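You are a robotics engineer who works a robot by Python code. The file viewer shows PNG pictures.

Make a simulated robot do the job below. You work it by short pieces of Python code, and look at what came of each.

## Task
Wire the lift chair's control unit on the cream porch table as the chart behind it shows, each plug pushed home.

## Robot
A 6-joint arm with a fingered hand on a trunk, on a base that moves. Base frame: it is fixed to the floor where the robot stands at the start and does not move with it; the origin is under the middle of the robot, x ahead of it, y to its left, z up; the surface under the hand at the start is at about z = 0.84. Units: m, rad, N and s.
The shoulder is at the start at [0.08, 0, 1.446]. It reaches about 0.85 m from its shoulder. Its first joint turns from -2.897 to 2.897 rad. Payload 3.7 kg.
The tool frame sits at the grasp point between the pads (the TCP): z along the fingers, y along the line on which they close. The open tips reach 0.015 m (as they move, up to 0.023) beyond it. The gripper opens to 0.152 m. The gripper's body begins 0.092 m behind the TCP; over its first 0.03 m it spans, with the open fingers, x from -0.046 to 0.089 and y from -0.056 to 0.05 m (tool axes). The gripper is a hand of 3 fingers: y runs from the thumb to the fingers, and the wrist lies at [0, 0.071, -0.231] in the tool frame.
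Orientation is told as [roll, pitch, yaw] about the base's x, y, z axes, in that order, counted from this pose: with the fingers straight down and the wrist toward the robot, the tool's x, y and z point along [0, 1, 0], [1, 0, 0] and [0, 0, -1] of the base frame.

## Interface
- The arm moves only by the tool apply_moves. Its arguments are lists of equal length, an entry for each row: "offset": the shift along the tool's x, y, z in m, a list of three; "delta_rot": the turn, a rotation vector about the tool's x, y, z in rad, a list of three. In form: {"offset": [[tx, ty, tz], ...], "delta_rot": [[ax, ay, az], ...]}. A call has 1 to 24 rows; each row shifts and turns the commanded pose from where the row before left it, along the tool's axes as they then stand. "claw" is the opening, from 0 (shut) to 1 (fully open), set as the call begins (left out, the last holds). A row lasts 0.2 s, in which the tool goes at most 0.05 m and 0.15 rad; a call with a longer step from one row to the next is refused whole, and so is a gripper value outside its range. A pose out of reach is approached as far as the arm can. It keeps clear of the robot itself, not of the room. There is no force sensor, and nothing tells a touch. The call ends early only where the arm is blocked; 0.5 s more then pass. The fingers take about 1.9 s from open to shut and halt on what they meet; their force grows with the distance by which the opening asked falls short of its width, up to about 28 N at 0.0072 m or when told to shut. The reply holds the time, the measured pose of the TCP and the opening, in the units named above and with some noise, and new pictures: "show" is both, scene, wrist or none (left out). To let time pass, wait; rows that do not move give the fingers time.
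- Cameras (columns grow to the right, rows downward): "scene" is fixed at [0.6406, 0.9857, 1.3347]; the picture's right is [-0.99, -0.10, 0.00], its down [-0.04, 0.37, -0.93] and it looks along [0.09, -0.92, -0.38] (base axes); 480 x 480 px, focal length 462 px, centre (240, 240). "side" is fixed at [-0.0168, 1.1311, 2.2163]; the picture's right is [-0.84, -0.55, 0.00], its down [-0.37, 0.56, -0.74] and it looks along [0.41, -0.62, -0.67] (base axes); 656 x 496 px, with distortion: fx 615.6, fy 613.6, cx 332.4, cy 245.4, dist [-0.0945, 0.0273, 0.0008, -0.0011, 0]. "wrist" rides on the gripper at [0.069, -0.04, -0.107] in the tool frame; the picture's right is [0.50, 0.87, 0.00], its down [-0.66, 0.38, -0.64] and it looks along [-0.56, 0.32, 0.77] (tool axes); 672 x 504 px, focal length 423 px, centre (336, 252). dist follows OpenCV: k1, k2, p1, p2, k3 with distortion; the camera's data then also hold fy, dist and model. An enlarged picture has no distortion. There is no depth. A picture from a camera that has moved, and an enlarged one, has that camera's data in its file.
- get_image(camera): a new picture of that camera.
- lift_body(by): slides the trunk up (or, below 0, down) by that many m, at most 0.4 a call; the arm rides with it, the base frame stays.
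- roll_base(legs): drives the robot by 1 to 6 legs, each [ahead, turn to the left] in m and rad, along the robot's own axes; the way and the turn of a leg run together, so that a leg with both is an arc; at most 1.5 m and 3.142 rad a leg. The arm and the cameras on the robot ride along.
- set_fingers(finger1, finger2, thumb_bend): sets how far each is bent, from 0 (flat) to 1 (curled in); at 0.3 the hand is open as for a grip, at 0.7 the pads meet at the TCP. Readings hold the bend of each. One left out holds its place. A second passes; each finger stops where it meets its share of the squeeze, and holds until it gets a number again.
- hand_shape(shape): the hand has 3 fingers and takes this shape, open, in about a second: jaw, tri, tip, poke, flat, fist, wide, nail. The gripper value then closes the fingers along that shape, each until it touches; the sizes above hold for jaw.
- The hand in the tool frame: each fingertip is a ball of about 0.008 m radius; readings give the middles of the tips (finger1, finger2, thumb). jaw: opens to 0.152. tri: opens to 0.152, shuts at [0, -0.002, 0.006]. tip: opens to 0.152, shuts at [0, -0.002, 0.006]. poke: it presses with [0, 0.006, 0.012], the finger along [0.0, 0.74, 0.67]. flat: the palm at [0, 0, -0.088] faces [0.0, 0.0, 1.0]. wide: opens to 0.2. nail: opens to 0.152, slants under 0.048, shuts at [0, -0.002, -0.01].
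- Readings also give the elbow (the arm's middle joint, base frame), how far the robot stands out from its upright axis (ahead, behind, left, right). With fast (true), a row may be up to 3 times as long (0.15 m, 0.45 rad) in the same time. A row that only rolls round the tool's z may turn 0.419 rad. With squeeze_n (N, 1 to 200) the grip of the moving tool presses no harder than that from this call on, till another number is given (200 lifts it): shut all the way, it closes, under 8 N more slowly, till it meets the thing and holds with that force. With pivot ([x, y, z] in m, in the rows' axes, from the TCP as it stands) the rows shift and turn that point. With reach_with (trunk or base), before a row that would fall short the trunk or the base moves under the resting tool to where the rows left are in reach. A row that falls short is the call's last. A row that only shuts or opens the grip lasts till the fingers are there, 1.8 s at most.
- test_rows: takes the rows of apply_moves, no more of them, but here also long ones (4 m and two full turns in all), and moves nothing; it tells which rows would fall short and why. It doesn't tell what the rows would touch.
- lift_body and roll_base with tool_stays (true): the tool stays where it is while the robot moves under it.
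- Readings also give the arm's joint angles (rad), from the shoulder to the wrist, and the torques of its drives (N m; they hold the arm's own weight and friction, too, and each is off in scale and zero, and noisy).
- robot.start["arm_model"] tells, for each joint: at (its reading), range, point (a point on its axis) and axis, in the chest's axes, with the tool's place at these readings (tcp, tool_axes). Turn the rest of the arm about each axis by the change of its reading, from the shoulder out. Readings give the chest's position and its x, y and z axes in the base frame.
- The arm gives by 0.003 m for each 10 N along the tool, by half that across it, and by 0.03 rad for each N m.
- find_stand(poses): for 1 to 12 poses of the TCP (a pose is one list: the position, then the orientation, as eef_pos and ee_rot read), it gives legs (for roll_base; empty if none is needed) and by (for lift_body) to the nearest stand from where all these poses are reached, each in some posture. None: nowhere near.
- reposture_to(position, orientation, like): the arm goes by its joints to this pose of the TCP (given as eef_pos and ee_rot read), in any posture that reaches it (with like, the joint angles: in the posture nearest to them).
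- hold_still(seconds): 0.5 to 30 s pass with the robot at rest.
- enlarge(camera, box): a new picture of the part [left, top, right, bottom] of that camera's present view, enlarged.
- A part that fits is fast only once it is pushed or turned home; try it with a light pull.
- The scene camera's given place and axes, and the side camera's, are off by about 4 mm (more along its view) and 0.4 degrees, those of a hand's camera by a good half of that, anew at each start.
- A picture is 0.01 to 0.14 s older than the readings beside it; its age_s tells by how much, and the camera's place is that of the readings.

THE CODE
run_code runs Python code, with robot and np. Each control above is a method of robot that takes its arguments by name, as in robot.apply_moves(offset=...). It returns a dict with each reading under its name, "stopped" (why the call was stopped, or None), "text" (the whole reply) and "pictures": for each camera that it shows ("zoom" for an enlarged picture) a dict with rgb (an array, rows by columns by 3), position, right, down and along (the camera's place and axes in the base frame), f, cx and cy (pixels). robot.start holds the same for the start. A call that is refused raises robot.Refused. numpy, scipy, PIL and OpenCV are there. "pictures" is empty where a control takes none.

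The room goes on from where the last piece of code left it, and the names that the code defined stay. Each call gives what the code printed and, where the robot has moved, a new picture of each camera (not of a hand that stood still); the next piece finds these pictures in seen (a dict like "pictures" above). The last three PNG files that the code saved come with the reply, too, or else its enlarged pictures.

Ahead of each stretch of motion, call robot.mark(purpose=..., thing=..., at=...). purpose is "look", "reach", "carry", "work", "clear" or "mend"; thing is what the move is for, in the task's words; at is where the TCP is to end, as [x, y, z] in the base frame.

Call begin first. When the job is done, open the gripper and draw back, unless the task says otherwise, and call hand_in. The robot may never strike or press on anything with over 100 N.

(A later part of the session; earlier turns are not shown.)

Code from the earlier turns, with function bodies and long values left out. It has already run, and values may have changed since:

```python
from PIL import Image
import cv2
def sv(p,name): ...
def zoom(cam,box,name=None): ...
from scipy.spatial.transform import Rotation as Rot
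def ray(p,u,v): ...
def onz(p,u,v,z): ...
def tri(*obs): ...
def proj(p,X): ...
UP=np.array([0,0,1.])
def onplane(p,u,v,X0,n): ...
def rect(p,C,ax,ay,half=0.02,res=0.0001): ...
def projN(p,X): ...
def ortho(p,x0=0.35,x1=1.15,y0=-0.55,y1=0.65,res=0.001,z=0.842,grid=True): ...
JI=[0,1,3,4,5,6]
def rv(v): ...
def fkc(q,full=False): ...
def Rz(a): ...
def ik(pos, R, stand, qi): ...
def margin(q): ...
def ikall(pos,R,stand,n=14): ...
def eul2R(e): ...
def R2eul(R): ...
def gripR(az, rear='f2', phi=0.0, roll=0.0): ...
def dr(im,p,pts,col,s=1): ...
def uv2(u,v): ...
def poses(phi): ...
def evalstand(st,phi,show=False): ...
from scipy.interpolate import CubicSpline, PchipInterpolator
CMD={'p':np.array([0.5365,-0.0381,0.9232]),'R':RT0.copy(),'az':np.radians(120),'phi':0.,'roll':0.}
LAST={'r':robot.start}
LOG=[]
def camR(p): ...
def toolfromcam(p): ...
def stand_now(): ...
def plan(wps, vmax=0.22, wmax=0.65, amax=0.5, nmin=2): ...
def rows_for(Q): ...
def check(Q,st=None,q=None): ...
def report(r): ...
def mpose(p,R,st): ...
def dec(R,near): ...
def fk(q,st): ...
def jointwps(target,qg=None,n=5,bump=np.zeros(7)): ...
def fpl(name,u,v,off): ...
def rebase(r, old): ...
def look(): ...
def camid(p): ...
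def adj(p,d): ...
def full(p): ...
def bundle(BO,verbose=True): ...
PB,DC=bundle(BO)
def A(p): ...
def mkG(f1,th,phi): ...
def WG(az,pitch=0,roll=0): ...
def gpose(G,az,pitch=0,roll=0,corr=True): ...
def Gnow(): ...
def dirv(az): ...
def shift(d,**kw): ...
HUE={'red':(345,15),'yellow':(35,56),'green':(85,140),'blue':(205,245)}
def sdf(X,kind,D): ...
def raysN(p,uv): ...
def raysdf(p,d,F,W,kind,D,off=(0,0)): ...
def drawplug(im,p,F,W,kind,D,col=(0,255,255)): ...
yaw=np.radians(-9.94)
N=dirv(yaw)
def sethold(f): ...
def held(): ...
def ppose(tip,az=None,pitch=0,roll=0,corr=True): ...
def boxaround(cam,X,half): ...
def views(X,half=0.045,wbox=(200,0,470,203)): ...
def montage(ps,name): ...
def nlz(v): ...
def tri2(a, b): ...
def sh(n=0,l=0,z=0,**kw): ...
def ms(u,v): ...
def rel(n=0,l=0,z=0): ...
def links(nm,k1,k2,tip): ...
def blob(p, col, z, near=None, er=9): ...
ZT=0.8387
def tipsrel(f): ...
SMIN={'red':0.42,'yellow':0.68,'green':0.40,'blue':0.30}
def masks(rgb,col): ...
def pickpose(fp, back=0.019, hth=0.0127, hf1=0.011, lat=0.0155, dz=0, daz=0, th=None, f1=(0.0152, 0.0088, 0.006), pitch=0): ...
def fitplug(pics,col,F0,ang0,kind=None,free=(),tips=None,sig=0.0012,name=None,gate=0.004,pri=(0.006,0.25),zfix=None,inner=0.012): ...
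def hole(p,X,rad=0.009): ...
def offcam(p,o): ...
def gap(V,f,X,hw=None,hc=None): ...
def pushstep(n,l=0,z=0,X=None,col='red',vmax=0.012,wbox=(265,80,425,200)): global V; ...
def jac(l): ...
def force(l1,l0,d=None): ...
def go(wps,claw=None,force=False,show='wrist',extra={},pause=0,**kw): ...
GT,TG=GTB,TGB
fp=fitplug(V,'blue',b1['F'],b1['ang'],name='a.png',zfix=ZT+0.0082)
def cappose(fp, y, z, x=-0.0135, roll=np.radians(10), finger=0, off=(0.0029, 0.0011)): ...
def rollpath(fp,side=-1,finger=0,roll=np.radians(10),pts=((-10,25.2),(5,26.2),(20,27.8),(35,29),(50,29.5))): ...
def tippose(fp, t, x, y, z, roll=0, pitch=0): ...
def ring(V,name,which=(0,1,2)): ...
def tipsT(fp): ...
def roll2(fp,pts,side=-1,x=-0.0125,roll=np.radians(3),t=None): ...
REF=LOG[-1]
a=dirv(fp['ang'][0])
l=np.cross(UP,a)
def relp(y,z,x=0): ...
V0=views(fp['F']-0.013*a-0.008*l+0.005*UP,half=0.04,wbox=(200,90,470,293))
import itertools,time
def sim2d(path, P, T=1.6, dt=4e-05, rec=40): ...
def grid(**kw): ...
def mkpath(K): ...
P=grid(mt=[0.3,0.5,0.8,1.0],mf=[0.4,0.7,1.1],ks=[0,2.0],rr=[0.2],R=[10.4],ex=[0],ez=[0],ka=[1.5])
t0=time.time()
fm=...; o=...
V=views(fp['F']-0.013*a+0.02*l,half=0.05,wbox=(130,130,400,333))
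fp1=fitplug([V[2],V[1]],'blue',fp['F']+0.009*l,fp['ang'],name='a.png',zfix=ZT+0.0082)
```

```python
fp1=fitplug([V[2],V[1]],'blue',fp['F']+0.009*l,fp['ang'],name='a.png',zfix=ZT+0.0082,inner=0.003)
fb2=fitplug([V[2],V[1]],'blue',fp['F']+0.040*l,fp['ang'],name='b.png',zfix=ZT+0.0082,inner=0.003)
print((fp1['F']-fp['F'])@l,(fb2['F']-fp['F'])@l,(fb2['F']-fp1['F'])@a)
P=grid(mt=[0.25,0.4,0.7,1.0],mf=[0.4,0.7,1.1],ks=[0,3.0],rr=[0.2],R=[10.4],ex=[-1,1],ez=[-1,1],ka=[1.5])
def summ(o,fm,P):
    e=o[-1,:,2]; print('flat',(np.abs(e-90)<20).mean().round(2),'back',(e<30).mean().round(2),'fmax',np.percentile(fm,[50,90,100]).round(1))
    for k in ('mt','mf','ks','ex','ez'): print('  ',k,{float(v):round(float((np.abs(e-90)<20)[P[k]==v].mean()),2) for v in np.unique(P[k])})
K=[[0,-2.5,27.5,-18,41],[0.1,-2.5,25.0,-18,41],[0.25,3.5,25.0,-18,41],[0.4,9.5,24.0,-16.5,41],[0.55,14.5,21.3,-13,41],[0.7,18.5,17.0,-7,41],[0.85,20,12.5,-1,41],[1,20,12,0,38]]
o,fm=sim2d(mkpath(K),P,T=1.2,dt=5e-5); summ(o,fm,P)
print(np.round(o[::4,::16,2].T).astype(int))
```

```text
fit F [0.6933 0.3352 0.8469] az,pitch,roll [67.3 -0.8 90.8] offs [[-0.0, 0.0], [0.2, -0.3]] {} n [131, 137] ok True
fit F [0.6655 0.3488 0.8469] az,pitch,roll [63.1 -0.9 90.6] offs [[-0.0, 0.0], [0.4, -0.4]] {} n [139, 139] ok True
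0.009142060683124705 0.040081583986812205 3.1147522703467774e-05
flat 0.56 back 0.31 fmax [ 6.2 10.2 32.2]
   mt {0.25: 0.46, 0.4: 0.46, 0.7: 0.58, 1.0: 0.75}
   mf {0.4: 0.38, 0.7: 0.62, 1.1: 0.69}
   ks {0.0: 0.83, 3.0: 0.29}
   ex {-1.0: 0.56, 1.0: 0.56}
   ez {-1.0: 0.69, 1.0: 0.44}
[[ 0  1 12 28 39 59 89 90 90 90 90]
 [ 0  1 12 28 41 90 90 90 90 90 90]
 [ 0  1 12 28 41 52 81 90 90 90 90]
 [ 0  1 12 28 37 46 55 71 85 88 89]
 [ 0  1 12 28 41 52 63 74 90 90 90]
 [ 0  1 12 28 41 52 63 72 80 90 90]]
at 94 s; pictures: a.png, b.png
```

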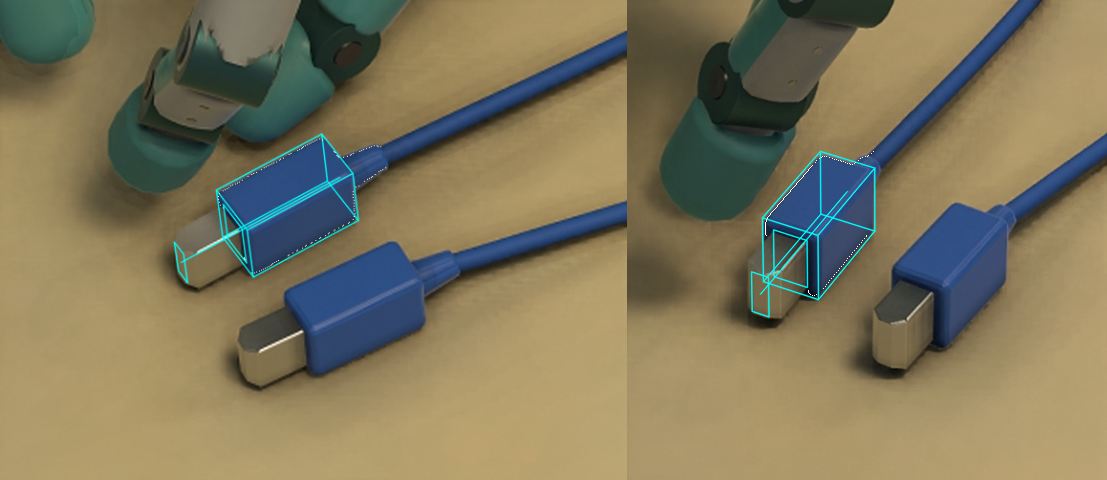

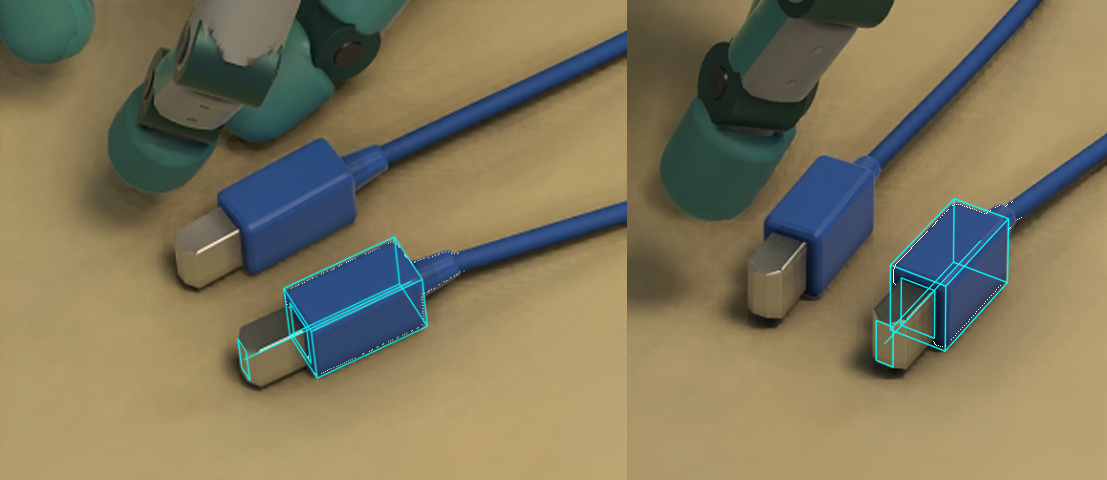

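```python
def armpts(q,st):
    p,R,pts,axs=fkc(q,True); Rb=Rz(st[2]); return (Rb@pts.T).T+np.array([st[0],st[1],st[3]])
def rolledpose(X,ro,phi,back=0.03,az=None):
    az=yaw if az is None else az
    R=gripR(az,'f2',np.radians(phi),np.radians(ro)); G=np.array(X)-back*dirv(az); return G-R@GT,R
def iks(p,R,st,n=10):
    rs=np.random.RandomState(1);out=[]; d=p-np.array([st[0],st[1],0])
    for i in range(n):
        qi=np.array([-(np.arctan2(d[1],d[0])-st[2]),0.2,0,1.3,rs.uniform(-2.5,2.5),rs.uniform(-1.8,0.8),rs.uniform(-2.8,2.8)])
        q,e=ik(p,R,st,qi)
        if e<1e-4 and not any(np.abs(q-o).max()<0.05 for o in out): out.append(q)
    return out
st=stand_now(); t0=time.time()
for nm in ('s2','s4','bm'):
    for ro in (0,-45,-60,-80,45,60,80):
        p,R=rolledpose(PB[nm],ro,28); S_=iks(p,R,st)
        print(nm,ro,[(q[JI].round(2).tolist(),round(float(margin(q)),2),(armpts(q,st)[2:,2]-ZT).round(2).tolist()) for q in S_])
print(time.time()-t0)
```

```text
s2 0 [([-0.15, -0.05, 1.65, -2.6, 0.69, -1.15], 0.26, [0.27, 0.23, 0.24, 0.2]), ([-0.15, -0.05, 1.65, 0.54, -0.69, 1.99], 0.92, [0.27, 0.23, 0.24, 0.2])]
s2 -45 [([-0.56, 0.19, 1.3, -0.52, -0.99, 2.53], 0.47, [0.28, 0.24, 0.23, 0.17])]
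s2 -60 [([-0.64, 0.33, 0.99, -0.74, -1.05, 2.64], 0.37, [0.3, 0.24, 0.2, 0.14])]
s2 -80 []
s2 45 [([0.27, 0.01, 1.19, 1.84, -1.03, 1.18], 0.98, [0.27, 0.2, 0.14, 0.14])]
s2 60 [([0.34, 0.14, 0.79, 2.1, -1.29, 1.03], 0.72, [0.27, 0.2, 0.09, 0.11])]
s2 80 []
s4 0 [([0.29, -0.08, 1.68, 0.86, -0.98, 1.54], 0.88, [0.26, 0.23, 0.24, 0.2])]
s4 -45 [([-0.25, -0.01, 1.56, -0.31, -0.91, 2.15], 0.85, [0.27, 0.23, 0.23, 0.17]), ([-0.25, -0.01, 1.56, 2.83, 0.91, -0.99], 0.03, [0.27, 0.23, 0.23, 0.17])]
s4 -60 [([-0.37, 0.07, 1.35, -0.63, -0.97, 2.32], 0.69, [0.27, 0.22, 0.2, 0.14])]
s4 -80 [([-0.48, 0.23, 0.9, -0.99, -1.04, 2.54], 0.46, [0.28, 0.22, 0.14, 0.1])]
s4 45 [([0.68, 0.13, 1.04, 1.67, -1.4, 1.22], 0.6, [0.27, 0.21, 0.14, 0.14])]
s4 60 [([0.72, 0.38, 0.38, 1.84, -1.62, 0.99], 0.34, [0.3, 0.22, 0.09, 0.11])]
s4 80 []
bm 0 [([0.82, 0.12, 1.45, 1.01, -1.39, 1.18], 0.61, [0.27, 0.24, 0.24, 0.2])]
bm -45 [([0.36, -0.07, 1.62, 0.19, -0.88, 1.37], 0.94, [0.26, 0.23, 0.23, 0.17])]
bm -60 [([0.21, -0.06, 1.51, -0.23, -0.74, 1.61], 1.06, [0.26, 0.22, 0.2, 0.14])]
bm -80 [([0.05, 0.01, 1.21, -0.9, -0.69, 2.09], 0.91, [0.27, 0.2, 0.14, 0.1]), ([0.05, 0.01, 1.21, 2.24, 0.69, -1.05], 0.27, [0.27, 0.2, 0.14, 0.1])]
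bm 45 []
bm 60 []
bm 80 []
7.03493857383728
at 94 s; pictures: none, as the robot has not moved
```

```python
def bestq(p,R,st,seeds=((0.8,1.3),(0.0,2.7),(-0.9,2.4))):
    best=-1;bq=None; d=p-np.array([st[0],st[1],0])
    for j5,j7 in seeds:
        q,e=ik(p,R,st,np.array([-(np.arctan2(d[1],d[0])-st[2]),0.2,0,1.3,j5,-0.9,j7]))
        if e<1e-4 and margin(q)>best: best=margin(q);bq=q
        if best>0: break
    return best,bq
Gp=fp1['F']-0.02*dirv(fp1['ang'][0]); Gp[2]=ZT+0.013
for phi in (28,38):
  for x,y,cz in ((0.351,0,1.445),(0.351,0,1.37),(0.351,0,1.30),(0.40,0.2,1.445),(0.40,0.2,1.37),(0.41,0.3,1.445),(0.41,0.3,1.37)):
    st=(x,y,0,cz); out=[]
    for p,R in (rolledpose(Gp,8,phi,0,fp1['ang'][0]),rolledpose(PB['s2'],-83,phi),rolledpose(PB['s2'],-83,phi,0.08),rolledpose(PB['lm'],0,28),rolledpose(PB['lm'],-83,phi)):
        m,q=bestq(p,R,st,((-0.9,2.4),(0.8,1.3),(0,2.7))); out.append((round(float(m),2),None if q is None else q[JI].round(1).tolist()))
    print(phi,st,out)
Xc=LAST['p']+LAST['R']@np.array([0.02,-0.01,-0.09])
Vh=[zoom('scene',boxaround('scene',Xc,0.13)),zoom('side',boxaround('side',Xc,0.13))]
ims=[]
for p in Vh:
    p=A(p); im=p['rgb'].copy()
    def T(x): return tuple(int(round(c)) for c in proj(p,LAST['p']+LAST['R']@np.array(x)))
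    C=np.array([0.069,-0.04,-0.107]); ax=np.array([[0.5,0.87,0],[-0.66,0.38,-0.64],[-0.56,0.32,0.77]])
    cs_=[C+ax.T@np.array([i*0.012,j*0.012,k]) for i in(-1,1) for j in(-1,1) for k in(0,-0.024)]
    for i in range(8):
        for j in range(i):
            if bin(i^j).count('1')==1: cv2.line(im,T(cs_[i]),T(cs_[j]),(255,255,0),1)
    for z in (-0.088,-0.12):
        cv2.polylines(im,[np.array([T([0.05*np.cos(t),0.05*np.sin(t),z]) for t in np.linspace(0,6.28,40)])],True,(255,0,255),1)
    ims.append(im)
Image.fromarray(np.hstack(ims)).resize((1600,800)).save('a.png')
```

```text
28 (0.351, 0, 0, 1.445) [(0.6, [-0.5, 0.1, 1.3, 1.1, -1.4, 1.1]), (-1.0, None), (-1.0, None), (-1.0, None), (-1.0, None)]
28 (0.351, 0, 0, 1.37) [(0.47, [-0.5, 0.0, 1.7, 1.1, -1.5, 1.4]), (0.47, [-0.7, 0.5, 0.8, -0.9, -1.3, 2.5]), (0.48, [-0.8, 0.3, 1.0, -0.9, -1.5, 2.5]), (-1.0, None), (-1.0, None)]
28 (0.351, 0, 0, 1.3) [(0.36, [-0.5, 0.1, 1.9, 1.1, -1.7, 1.6]), (0.47, [-0.7, 0.4, 1.2, -0.9, -1.5, 2.3]), (0.36, [-0.8, 0.3, 1.4, -0.9, -1.6, 2.3]), (-1.0, None), (-1.0, None)]
28 (0.4, 0.2, 0, 1.445) [(-1.0, None), (0.62, [-0.3, 0.1, 1.1, -1.0, -0.9, 2.4]), (0.59, [-0.4, -0.1, 1.3, -1.0, -1.0, 2.4]), (0.1, [-0.7, 0.3, 1.3, -0.2, -0.5, 2.9]), (-1.0, None)]
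28 (0.4, 0.2, 0, 1.37) [(-1.0, None), (0.88, [-0.3, -0.0, 1.5, -0.9, -1.1, 2.1]), (0.81, [-0.4, -0.2, 1.6, -0.9, -1.2, 2.1]), (0.19, [-0.7, 0.3, 1.6, -0.2, -0.8, 2.8]), (-1.0, None)]
28 (0.41, 0.3, 0, 1.445) [(-1.0, None), (0.89, [0.1, -0.0, 1.2, -1.0, -0.7, 2.1]), (0.88, [0.1, -0.2, 1.3, -1.0, -0.7, 2.1]), (0.54, [-0.4, 0.1, 1.5, 0.2, -0.6, 2.5]), (-1.0, None)]
28 (0.41, 0.3, 0, 1.37) [(-1.0, None), (0.98, [0.1, -0.1, 1.6, -0.7, -0.9, 1.8]), (0.85, [0.1, -0.2, 1.7, -0.7, -0.9, 1.8]), (0.49, [-0.4, 0.1, 1.8, 0.1, -0.9, 2.5]), (-1.0, None)]
38 (0.351, 0, 0, 1.445) [(0.64, [-0.4, 0.0, 1.3, 1.3, -1.4, 0.8]), (-1.0, None), (0.24, [-0.8, 0.4, 0.7, -1.0, -1.2, 2.8]), (-1.0, None), (-1.0, None)]
38 (0.351, 0, 0, 1.37) [(0.54, [-0.4, -0.0, 1.6, 1.2, -1.5, 1.1]), (0.63, [-0.7, 0.3, 1.1, -1.0, -1.3, 2.4]), (0.6, [-0.8, 0.2, 1.2, -0.9, -1.4, 2.4]), (-1.0, None), (-1.0, None)]
38 (0.351, 0, 0, 1.3) [(0.45, [-0.4, -0.0, 1.9, 1.2, -1.6, 1.4]), (0.57, [-0.7, 0.3, 1.4, -0.9, -1.4, 2.1]), (0.46, [-0.8, 0.2, 1.5, -0.9, -1.6, 2.2]), (-1.0, None), (-1.0, None)]
38 (0.4, 0.2, 0, 1.445) [(-1.0, None), (0.74, [-0.2, -0.1, 1.2, -1.0, -0.8, 2.3]), (0.67, [-0.3, -0.2, 1.4, -1.1, -0.8, 2.3]), (0.1, [-0.7, 0.3, 1.3, -0.2, -0.5, 2.9]), (-1.0, None)]
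38 (0.4, 0.2, 0, 1.37) [(-1.0, None), (0.94, [-0.2, -0.1, 1.6, -0.8, -0.9, 1.9]), (0.83, [-0.3, -0.3, 1.7, -0.9, -1.0, 2.0]), (0.19, [-0.7, 0.3, 1.6, -0.2, -0.8, 2.8]), (-1.0, None)]
38 (0.41, 0.3, 0, 1.445) [(-1.0, None), (1.06, [0.2, -0.1, 1.3, -0.9, -0.4, 1.9]), (0.92, [0.2, -0.2, 1.4, -0.9, -0.4, 1.9]), (0.54, [-0.4, 0.1, 1.5, 0.2, -0.6, 2.5]), (-1.0, None)]
38 (0.41, 0.3, 0, 1.37) [(-1.0, None), (0.91, [0.2, -0.2, 1.7, -0.5, -0.7, 1.5]), (0.8, [0.2, -0.3, 1.8, -0.6, -0.6, 1.5]), (0.49, [-0.4, 0.1, 1.8, 0.1, -0.9, 2.5]), (-1.0, None)]
Traceback (most recent call last):
  File "code99", line 29, in <module>
    Image.fromarray(np.hstack(ims)).resize((1600,800)).save('a.png')
                    ~~~~~~~~~^^^^^
ValueError: all the input array dimensions except for the concatenation axis must match exactly, but along dimension 0, the array at index 0 has size 480 and the array at index 1 has size 502
at 94 s; pictures: 366_zoom.png, 367_zoom.png
```

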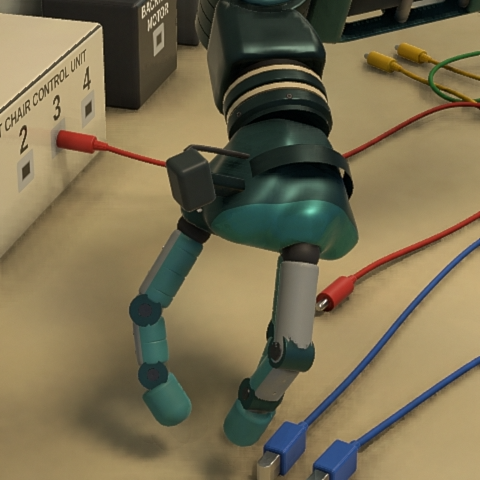

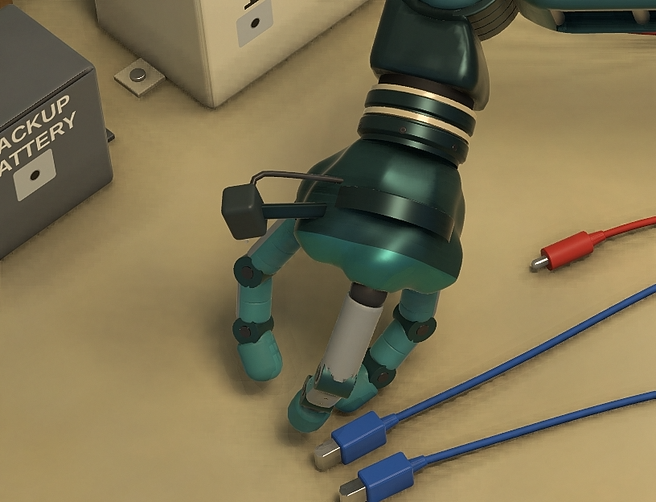

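```python
montage([dict(rgb=i) for i in ims],'a.png'); Image.open('a.png').resize((1824,800)).save('a.png')
Image.fromarray(robot.get_image(camera='wrist')['pictures']['wrist']['rgb']).save('b.png')
Vs=[zoom('scene',boxaround('scene',PB['s2'],0.03)),zoom('side',boxaround('side',PB['s2'],0.03)),zoom('side',boxaround('side',PB['lm'],0.03))]; montage(Vs,'c.png')
```

```text
at 94 s; pictures: a.png, b.png, c.png
```

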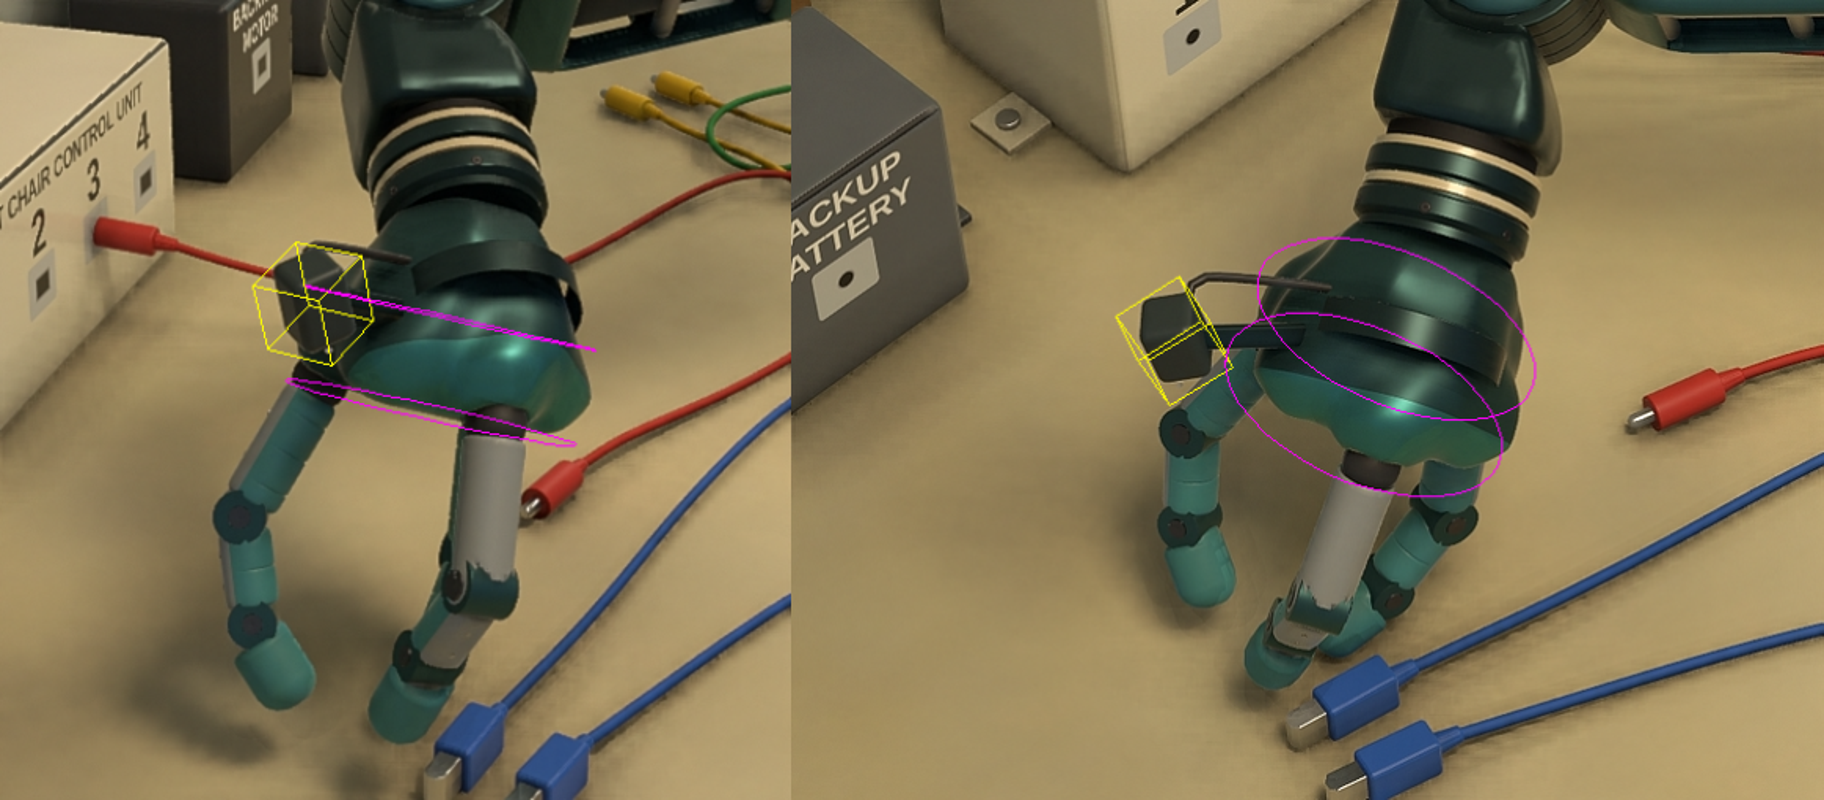

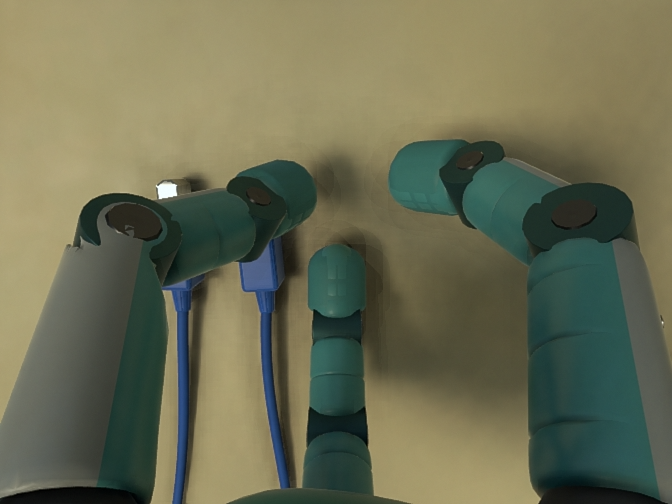

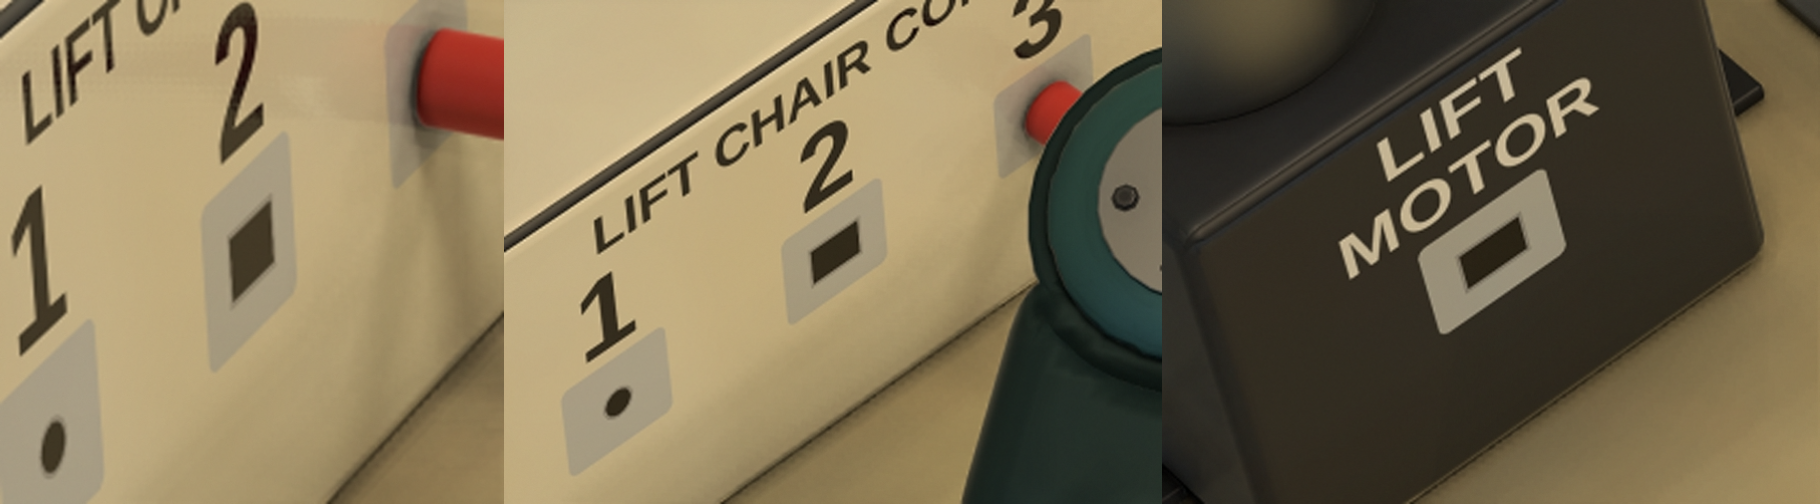

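```python
pw=robot.get_image(camera='wrist')['pictures']['wrist']
C=np.array([0.069,-0.04,-0.107]); ax=np.array([[0.5,0.866,0],[-0.66,0.38,-0.643],[-0.557,0.321,0.766]])
def onx(u,v,x):
    d=ax.T@np.array([(u-336)/423,(v-252)/423,1]); return C+d*(x-C[0])/d[0]
KN=[onx(133,218,0.0105),onx(140,222,0.0105)]; DJ=[onx(257,193,0.009),onx(238,175,0.009)]
print(KN,DJ)
def handpts():
    P_=[]
    for t in np.linspace(0,2*np.pi,24,endpoint=False):
        for z in(-0.092,-0.12): P_.append([0.047*np.cos(t),0.05*np.sin(t),z])
        for k in KN:
            for x in(-0.0105,0.0105): P_.append([x,k[1]+0.0105*np.cos(t),k[2]+0.0105*np.sin(t)])
    return np.array(P_)
HP=handpts(); CAMP=np.array([C+ax.T@np.array([i*0.011,j*0.011,k]) for i in(-1,1) for j in(-1,1) for k in(0,-0.024)])
for phi in (28,40):
    for ro in (-75,-80,-85,-90):
        p,R=rolledpose(PB['s2'],ro,phi,0.0275); Z=(p+HP@R.T)[:,2]-ZT; i=Z.argmin()
        print(phi,ro,'clear mm',round(Z.min()*1000,1),HP[i].round(3),'cam to face',round(((PB['s2']-(p+CAMP@R.T))@N).min()*1000,1))
```

```text
[array([ 0.0105, -0.0498, -0.0427]), array([ 0.0105, -0.0485, -0.043 ])] [array([ 0.009 , -0.0286, -0.015 ]), array([ 0.009 , -0.0344, -0.0111])]
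28 -75 clear mm 5.9 [-0.01 -0.06 -0.04] cam to face 1.8
28 -80 clear mm 0.9 [-0.01 -0.06 -0.04] cam to face 1.8
28 -85 clear mm -3.9 [-0.01  -0.06  -0.043] cam to face 1.8
28 -90 clear mm -8.4 [-0.01  -0.06  -0.043] cam to face 1.8
40 -75 clear mm 5.1 [-0.01 -0.06 -0.04] cam to face 34.5
40 -80 clear mm 0.3 [-0.01 -0.06 -0.04] cam to face 34.5
40 -85 clear mm -4.2 [-0.01  -0.06  -0.043] cam to face 34.5
40 -90 clear mm -8.4 [-0.01  -0.06  -0.043] cam to face 34.5
at 94 s; pictures: none, as the robot has not moved
```

```python
def topview(name,x0=0.35,x1=1.05,y0=-0.5,y1=0.6):
    ps=robot.get_image(camera='side')['pictures']['side']
    cs_=[(x,y,ZT) for x in(x0,x1) for y in(y0,y1)]; uv=np.array([proj(A(ps),np.array(c)) for c in cs_]); b=[max(0,int(uv[:,0].min())),max(0,int(uv[:,1].min())),min(656,int(uv[:,0].max())),min(496,int(uv[:,1].max()))]
    Image.fromarray(ortho(A(zoom('side',b)),x0,x1,y0,y1)).save(name)
topview('a.png')
F1W=np.array([0.0176,0.0102,0.0063]); THB=np.array([-0.0007,-0.0173,0.0057])
GTW,TGW=mkG(F1W,THB,np.radians(40)); GT,TG=GTW,TGW
pk=lambda f,dz=0,**k: pickpose(f,back=0.018,hth=0.0230,hf1=0.0135,lat=0.0150,dz=dz,f1=F1W,th=THB,**k)
w=pk(fp1); print(w[0],np.degrees(w[1:])); print(check(plan([pk(fp1,0.018),w])))
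R=gripR(w[1],'f2',w[2],w[3]); print('G frame',np.degrees(Rot.from_matrix(R@TG).as_euler('ZYX')))
Wh=R.T@fp1['W']; Fh=R.T@(fp1['F']-w[0])
for cz in (1.445,1.37):
    Wt=WG(yaw,0,0); Rt=Wt@Wh.T; pt=PB['s2']-0.0135*N-Rt@Fh; m,q=bestq(pt,Rt,(0.351,0,0,cz),((-0.9,2.4),)); print(cz,m,q,np.degrees(dec(Rt,yaw)),'clear',((pt+HP@Rt.T)[:,2]-ZT).min())
```

```text
[0.6805 0.3071 0.8555] [63.5596 39.0583 18.5367]
{'n': 6, 'margin': 0.591, 'err': 0.0, 'jump': 0.11, 'q': array([-0.37,  0.06,  1.16,  1.42, -1.41,  0.87])}
G frame [67.1623 -0.1319 17.0165]
1.445 0.20388998224355337 [-0.7377  0.3424  0.      0.7384 -1.0944 -0.9673  2.7981] [-20.7226  51.2556 -71.8922] clear 0.0065181615724944075
1.37 0.573736605668377 [-0.7377  0.2101  0.      1.2557 -0.9149 -1.1764  2.4282] [-20.7226  51.2556 -71.8922] clear 0.0065181615724944075
at 94 s; pictures: a.png
```

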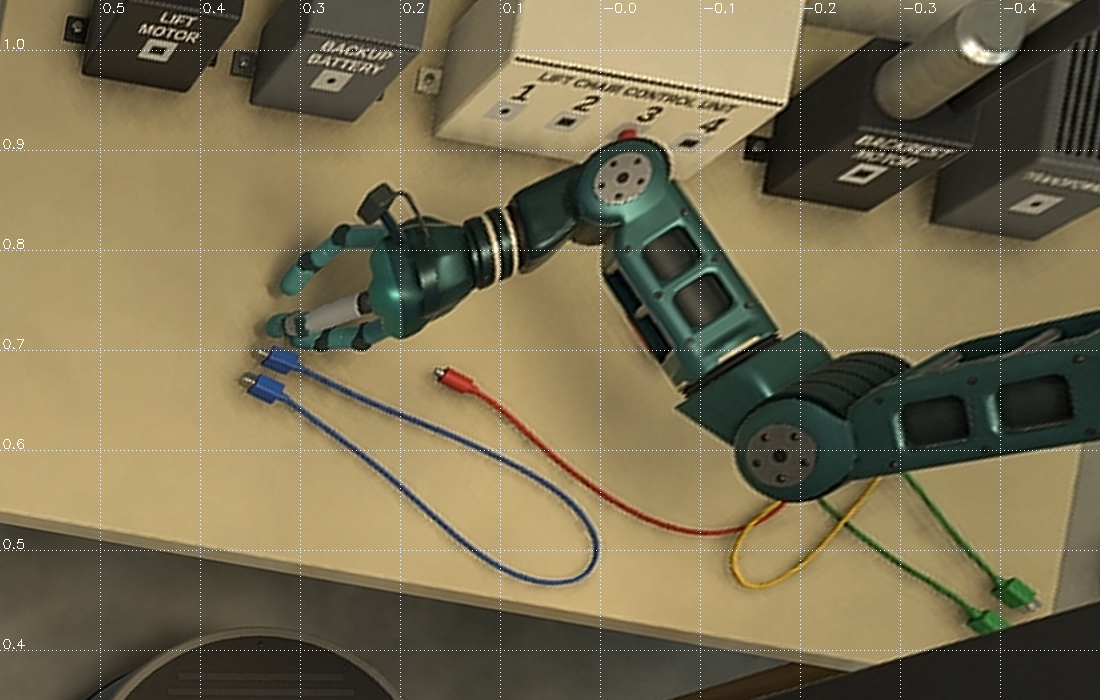

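```python
w=pk(fp1,0.012)
robot.mark(purpose='reach',thing='blue lead plug',at=list(pk(fp1)[0]))
r=robot.set_fingers(finger2=0.95); report(r)
wm=((CMD['p']+w[0])/2+0.008*UP,(CMD['az']+w[1])/2,(CMD['phi']+w[2])/2,(CMD['roll']+w[3])/2)
r=go([wm,w],vmax=0.08,wmax=0.45)
a=dirv(fp1['ang'][0]); l=np.cross(UP,a)
V=views(fp1['F']-0.013*a+0.008*UP,half=0.045,wbox=(200,20,470,223)); ring(V,'a.png',(0,2))
fp=fitplug(V,'blue',fp1['F'],fp1['ang'],name='b.png',zfix=ZT+0.0082,inner=0.003); tipsT(fp)
```

```text
t 95.3 stop None eef [0.72   0.3195 0.8721] eef-cmd [-0.6 -0.3 -0.2]
  bend [0.6, 0.89, 0.66] tips [[0.0239, 0.014, 0.0069], [0.0174, -0.0092, -0.0265], [-0.0005, -0.0161, 0.0062]] q [-0.525, 0.126, 0.0, 1.367, 1.049, -1.326, 1.169] tau [-0.28, 7.96, 1.05, 5.18, 0.71, 0.08, -0.03]
t 96.8 stop None eef [0.6791 0.3068 0.8683] cam-cmd [ 2.9 -0.4  1. ] mm rot [ 0.16 -0.3  -0.09] deg eef-cmd [-1.4 -0.3  0.8]
  bend [0.6, 0.95, 0.35] tips [[0.0239, 0.014, 0.0069], [0.0179, -0.011, -0.0378], [-0.0004, -0.0173, 0.0059]] q [-0.379, 0.037, 0.0, 1.243, 1.414, -1.414, 0.925] tau [0.2, 5.87, 1.18, 3.93, 0.87, -0.36, -0.14]
fit F [0.6937 0.3363 0.8469] az,pitch,roll [68.9  1.5 98.9] offs [[-0.0, 0.0], [-0.7, 0.8], [-0.8, 0.5]] {} n [252, 134, 222] ok True
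f1 along -18.6 left -26.2 over table 25.4
f2 along -40.2 left -13.1 over table 70.4
th along -19.9 left 12.1 over table 35.3
at 97 s; pictures: scene, wrist, side, a.png, b.png
```

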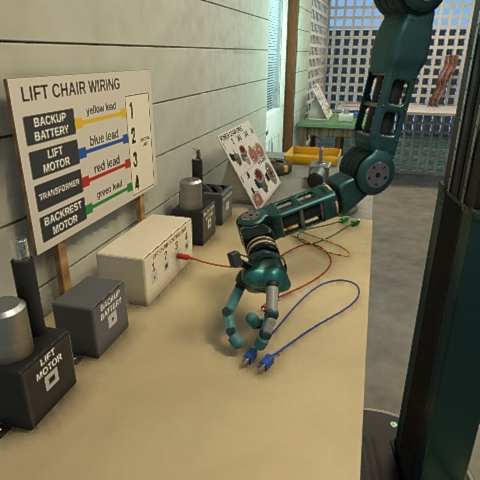

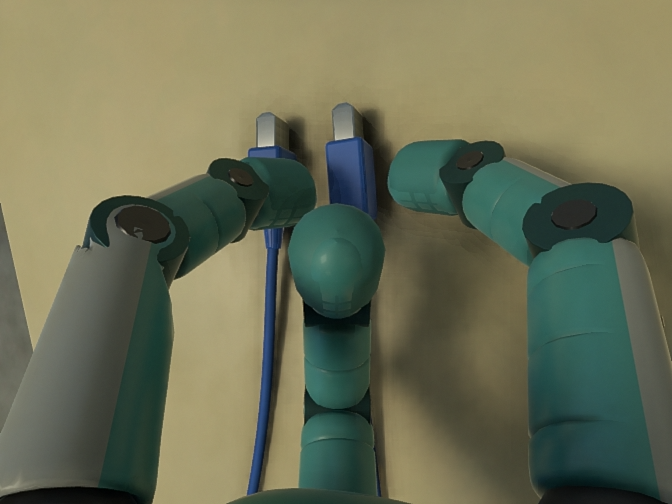

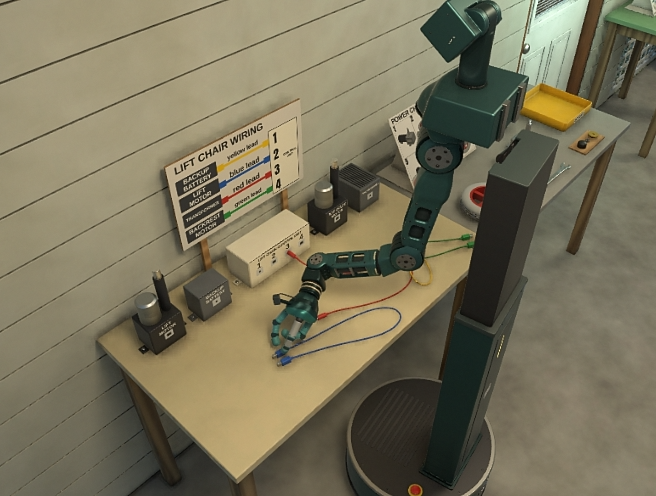

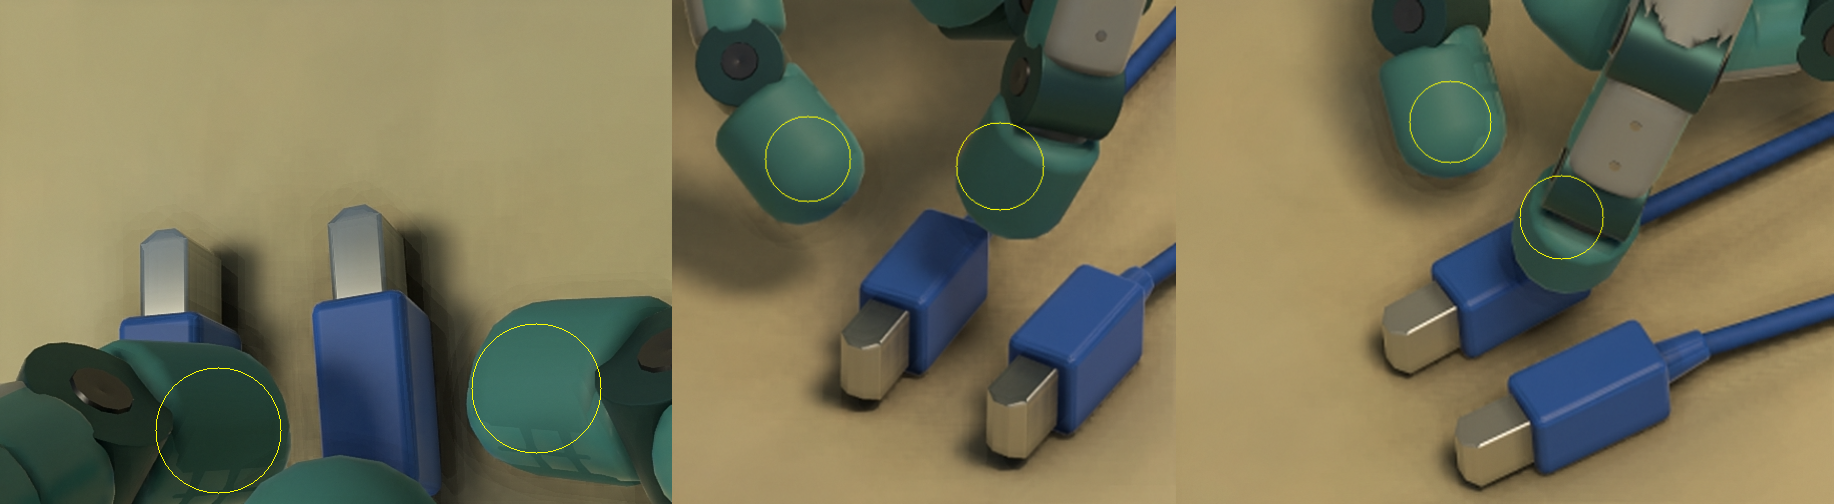

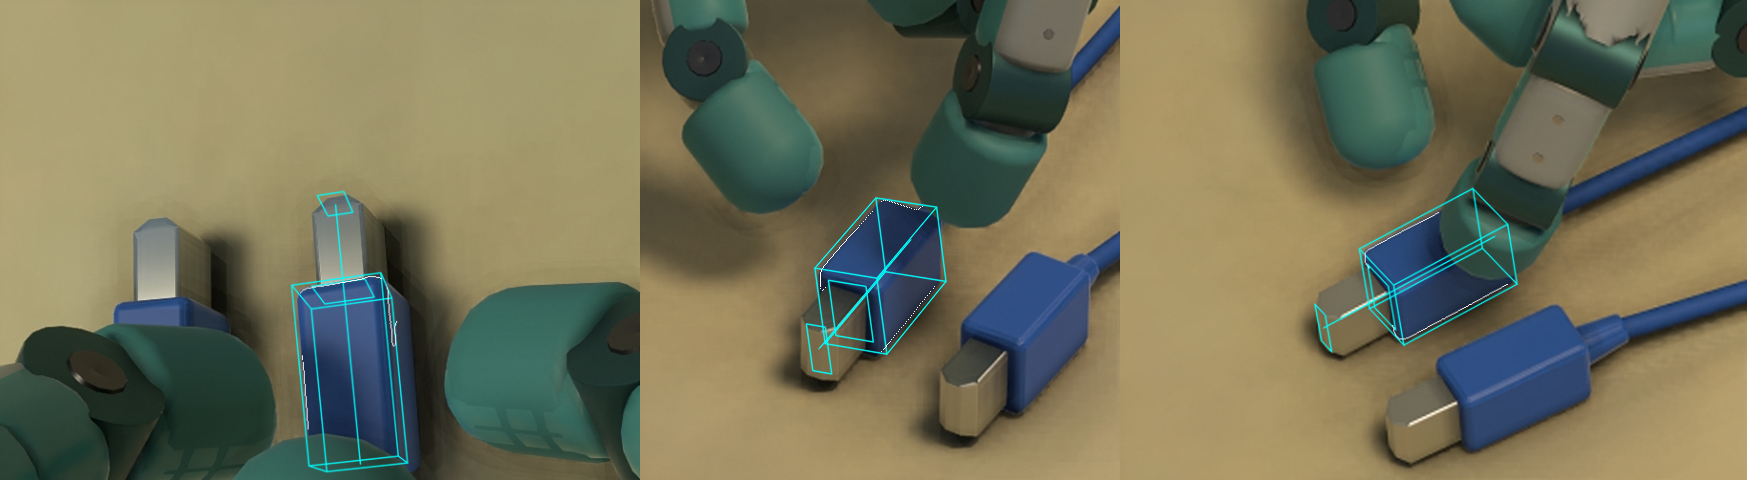

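```python
print(HUE,SMIN)
im=V[0]['rgb']; print(im.shape,[ (u,v,im[v,u].tolist()) for u,v in ((360,380),(420,380),(430,420),(415,330),(330,400),(445,400),(350,260),(390,260),(250,420))])
ims=[]
for p in V:
    m,f=masks(p['rgb'],'blue'); x=p['rgb'].copy(); x[m]=(x[m]*0.4+[150,0,0]).astype('u1'); ims.append(dict(rgb=x))
montage(ims,'a.png')
```

```text
{'red': (335, 22), 'yellow': (35, 56), 'green': (85, 140), 'blue': (205, 245)} {'red': 0.42, 'yellow': 0.68, 'green': 0.4, 'blue': 0.3}
(504, 672, 3) [(360, 380, [46, 63, 97]), (420, 380, [44, 56, 78]), (430, 420, [38, 51, 72]), (415, 330, [56, 63, 76]), (330, 400, [30, 48, 81]), (445, 400, [25, 23, 18]), (350, 260, [141, 144, 133]), (390, 260, [68, 67, 49]), (250, 420, [32, 57, 46])]
at 97 s; pictures: a.png
```

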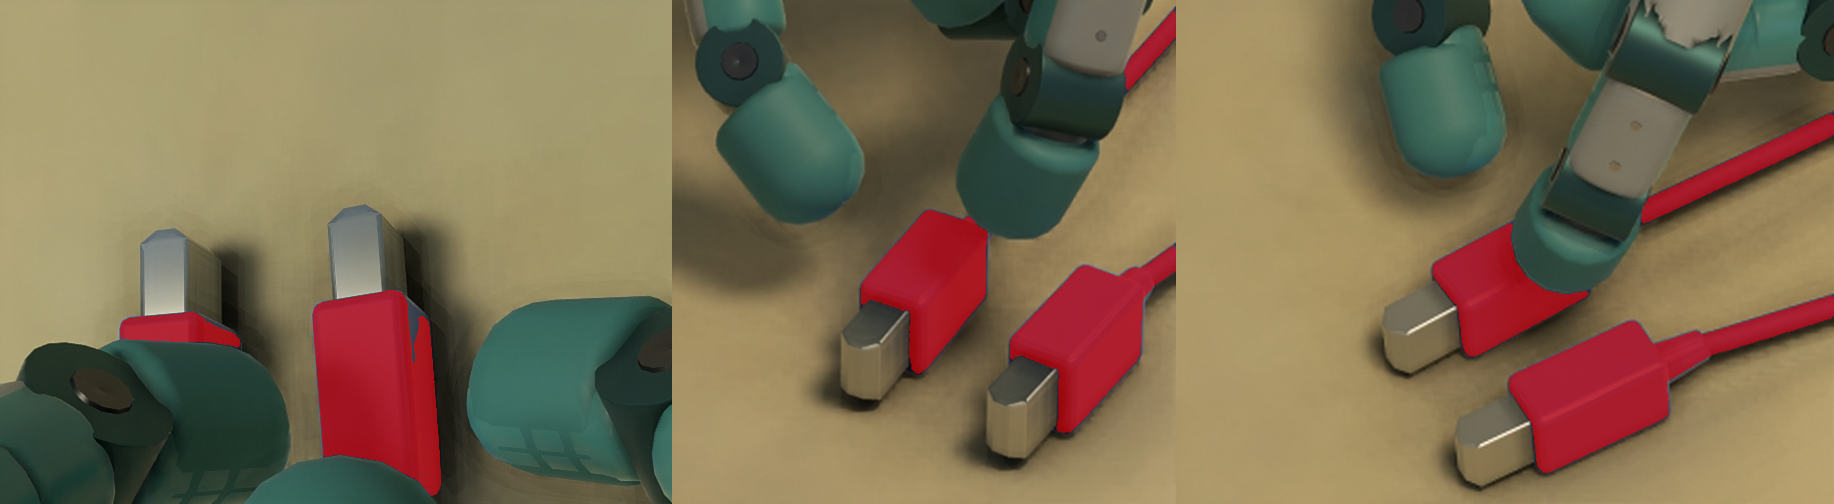

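```python
SMIN['blue']=0.18
ONT=(0.006,np.array([0.25,0.01,0.01]))
fp=fitplug(V,'blue',fp1['F']+0.001*l*-1,[fp1['ang'][0],0,np.pi/2],name='b.png',zfix=ZT+0.0082,inner=0.003,pri=ONT,gate=0.005); tipsT(fp)
f_=fitplug(V,'blue',fp['F'],fp['ang'],name='c.png',inner=0.003,gate=0.002)
```

```text
fit F [0.695  0.335  0.8469] az,pitch,roll [67.8  0.1 89.9] offs [[-0.0, 0.0], [-1.4, -0.5], [-1.2, -0.9]] {} n [146, 139, 232] ok True
f1 along -17.5 left -24.9 over table 25.4
f2 along -39.3 left -12.2 over table 70.4
th along -19.5 left 13.5 over table 35.3
fit F [0.695  0.3352 0.8465] az,pitch,roll [67.8  0.1 89.6] offs [[-0.0, 0.0], [-1.4, -0.2], [-1.2, -0.6]] {} n [146, 139, 231] ok True
at 97 s; pictures: b.png, c.png
```

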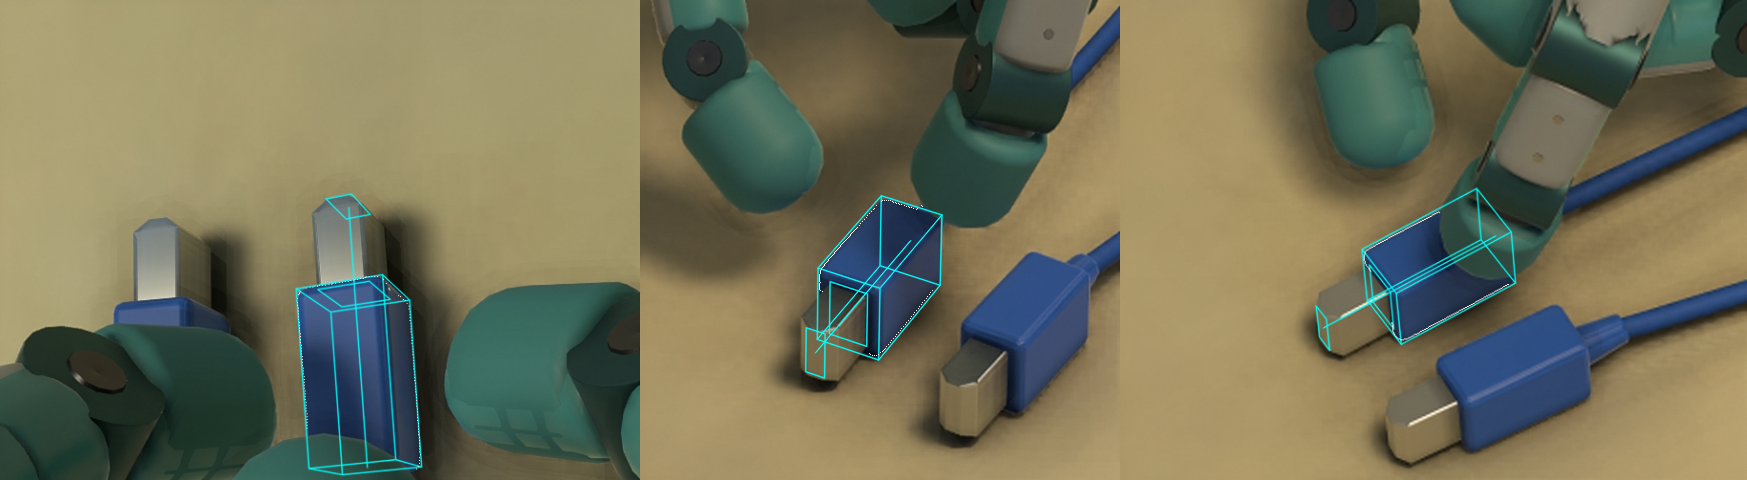

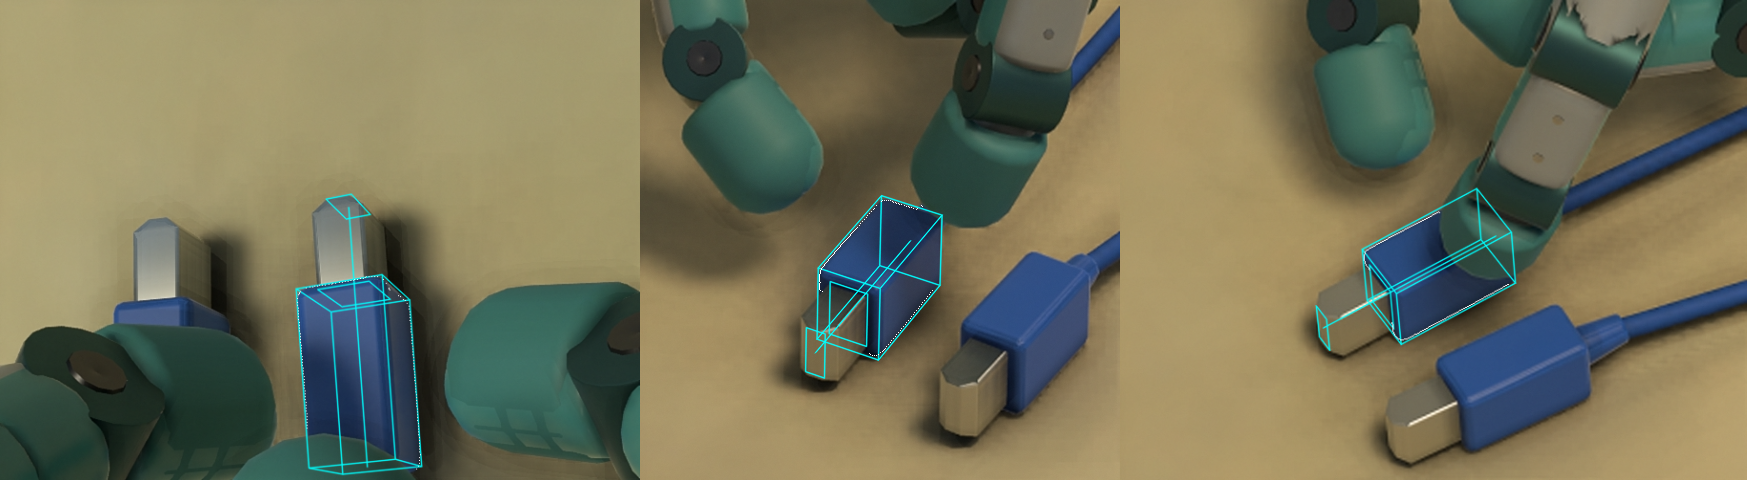

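```python
w=pickpose(fp,back=0.0175,hth=0.0228,hf1=0.0135,lat=0.0147,f1=F1W,th=THB)
REF=LOG[-1]
r=go([w],vmax=0.04); tipsT(fp); force(LOG[-1],REF)
V=views(fp['F']-0.013*a+0.004*UP,half=0.04,wbox=(220,40,450,213)); ring(V,'a.png',(0,2))
```

```text
t 97.5 stop None eef [0.6795 0.3109 0.8553] cam-cmd [0.5 1.2 0.4] mm rot [ 0.11  0.02 -0.16] deg eef-cmd [-1.1  1.3  0.1]
  bend [0.6, 0.95, 0.35] tips [[0.0239, 0.014, 0.0069], [0.0179, -0.011, -0.0378], [-0.0004, -0.0173, 0.0059]] q [-0.394, 0.065, 0.0, 1.161, 1.417, -1.396, 0.876] tau [-0.18, 6.7, 1.0, 4.85, 0.81, -0.28, 0.0]
f1 along -14.3 left -21.1 over table 12.4
f2 along -35.8 left -8.5 over table 57.5
th along -16.6 left 17.3 over table 22.1
dtau [-0.38  0.83  0.92 -0.06  0.08  0.14] per N along n [ 0.361  0.498  0.212  0.004  0.231 -0.073] F(n,l,z) [ 0.2 -0.5  0.1] n only 0.1
at 98 s; pictures: scene, wrist, side, a.png
```

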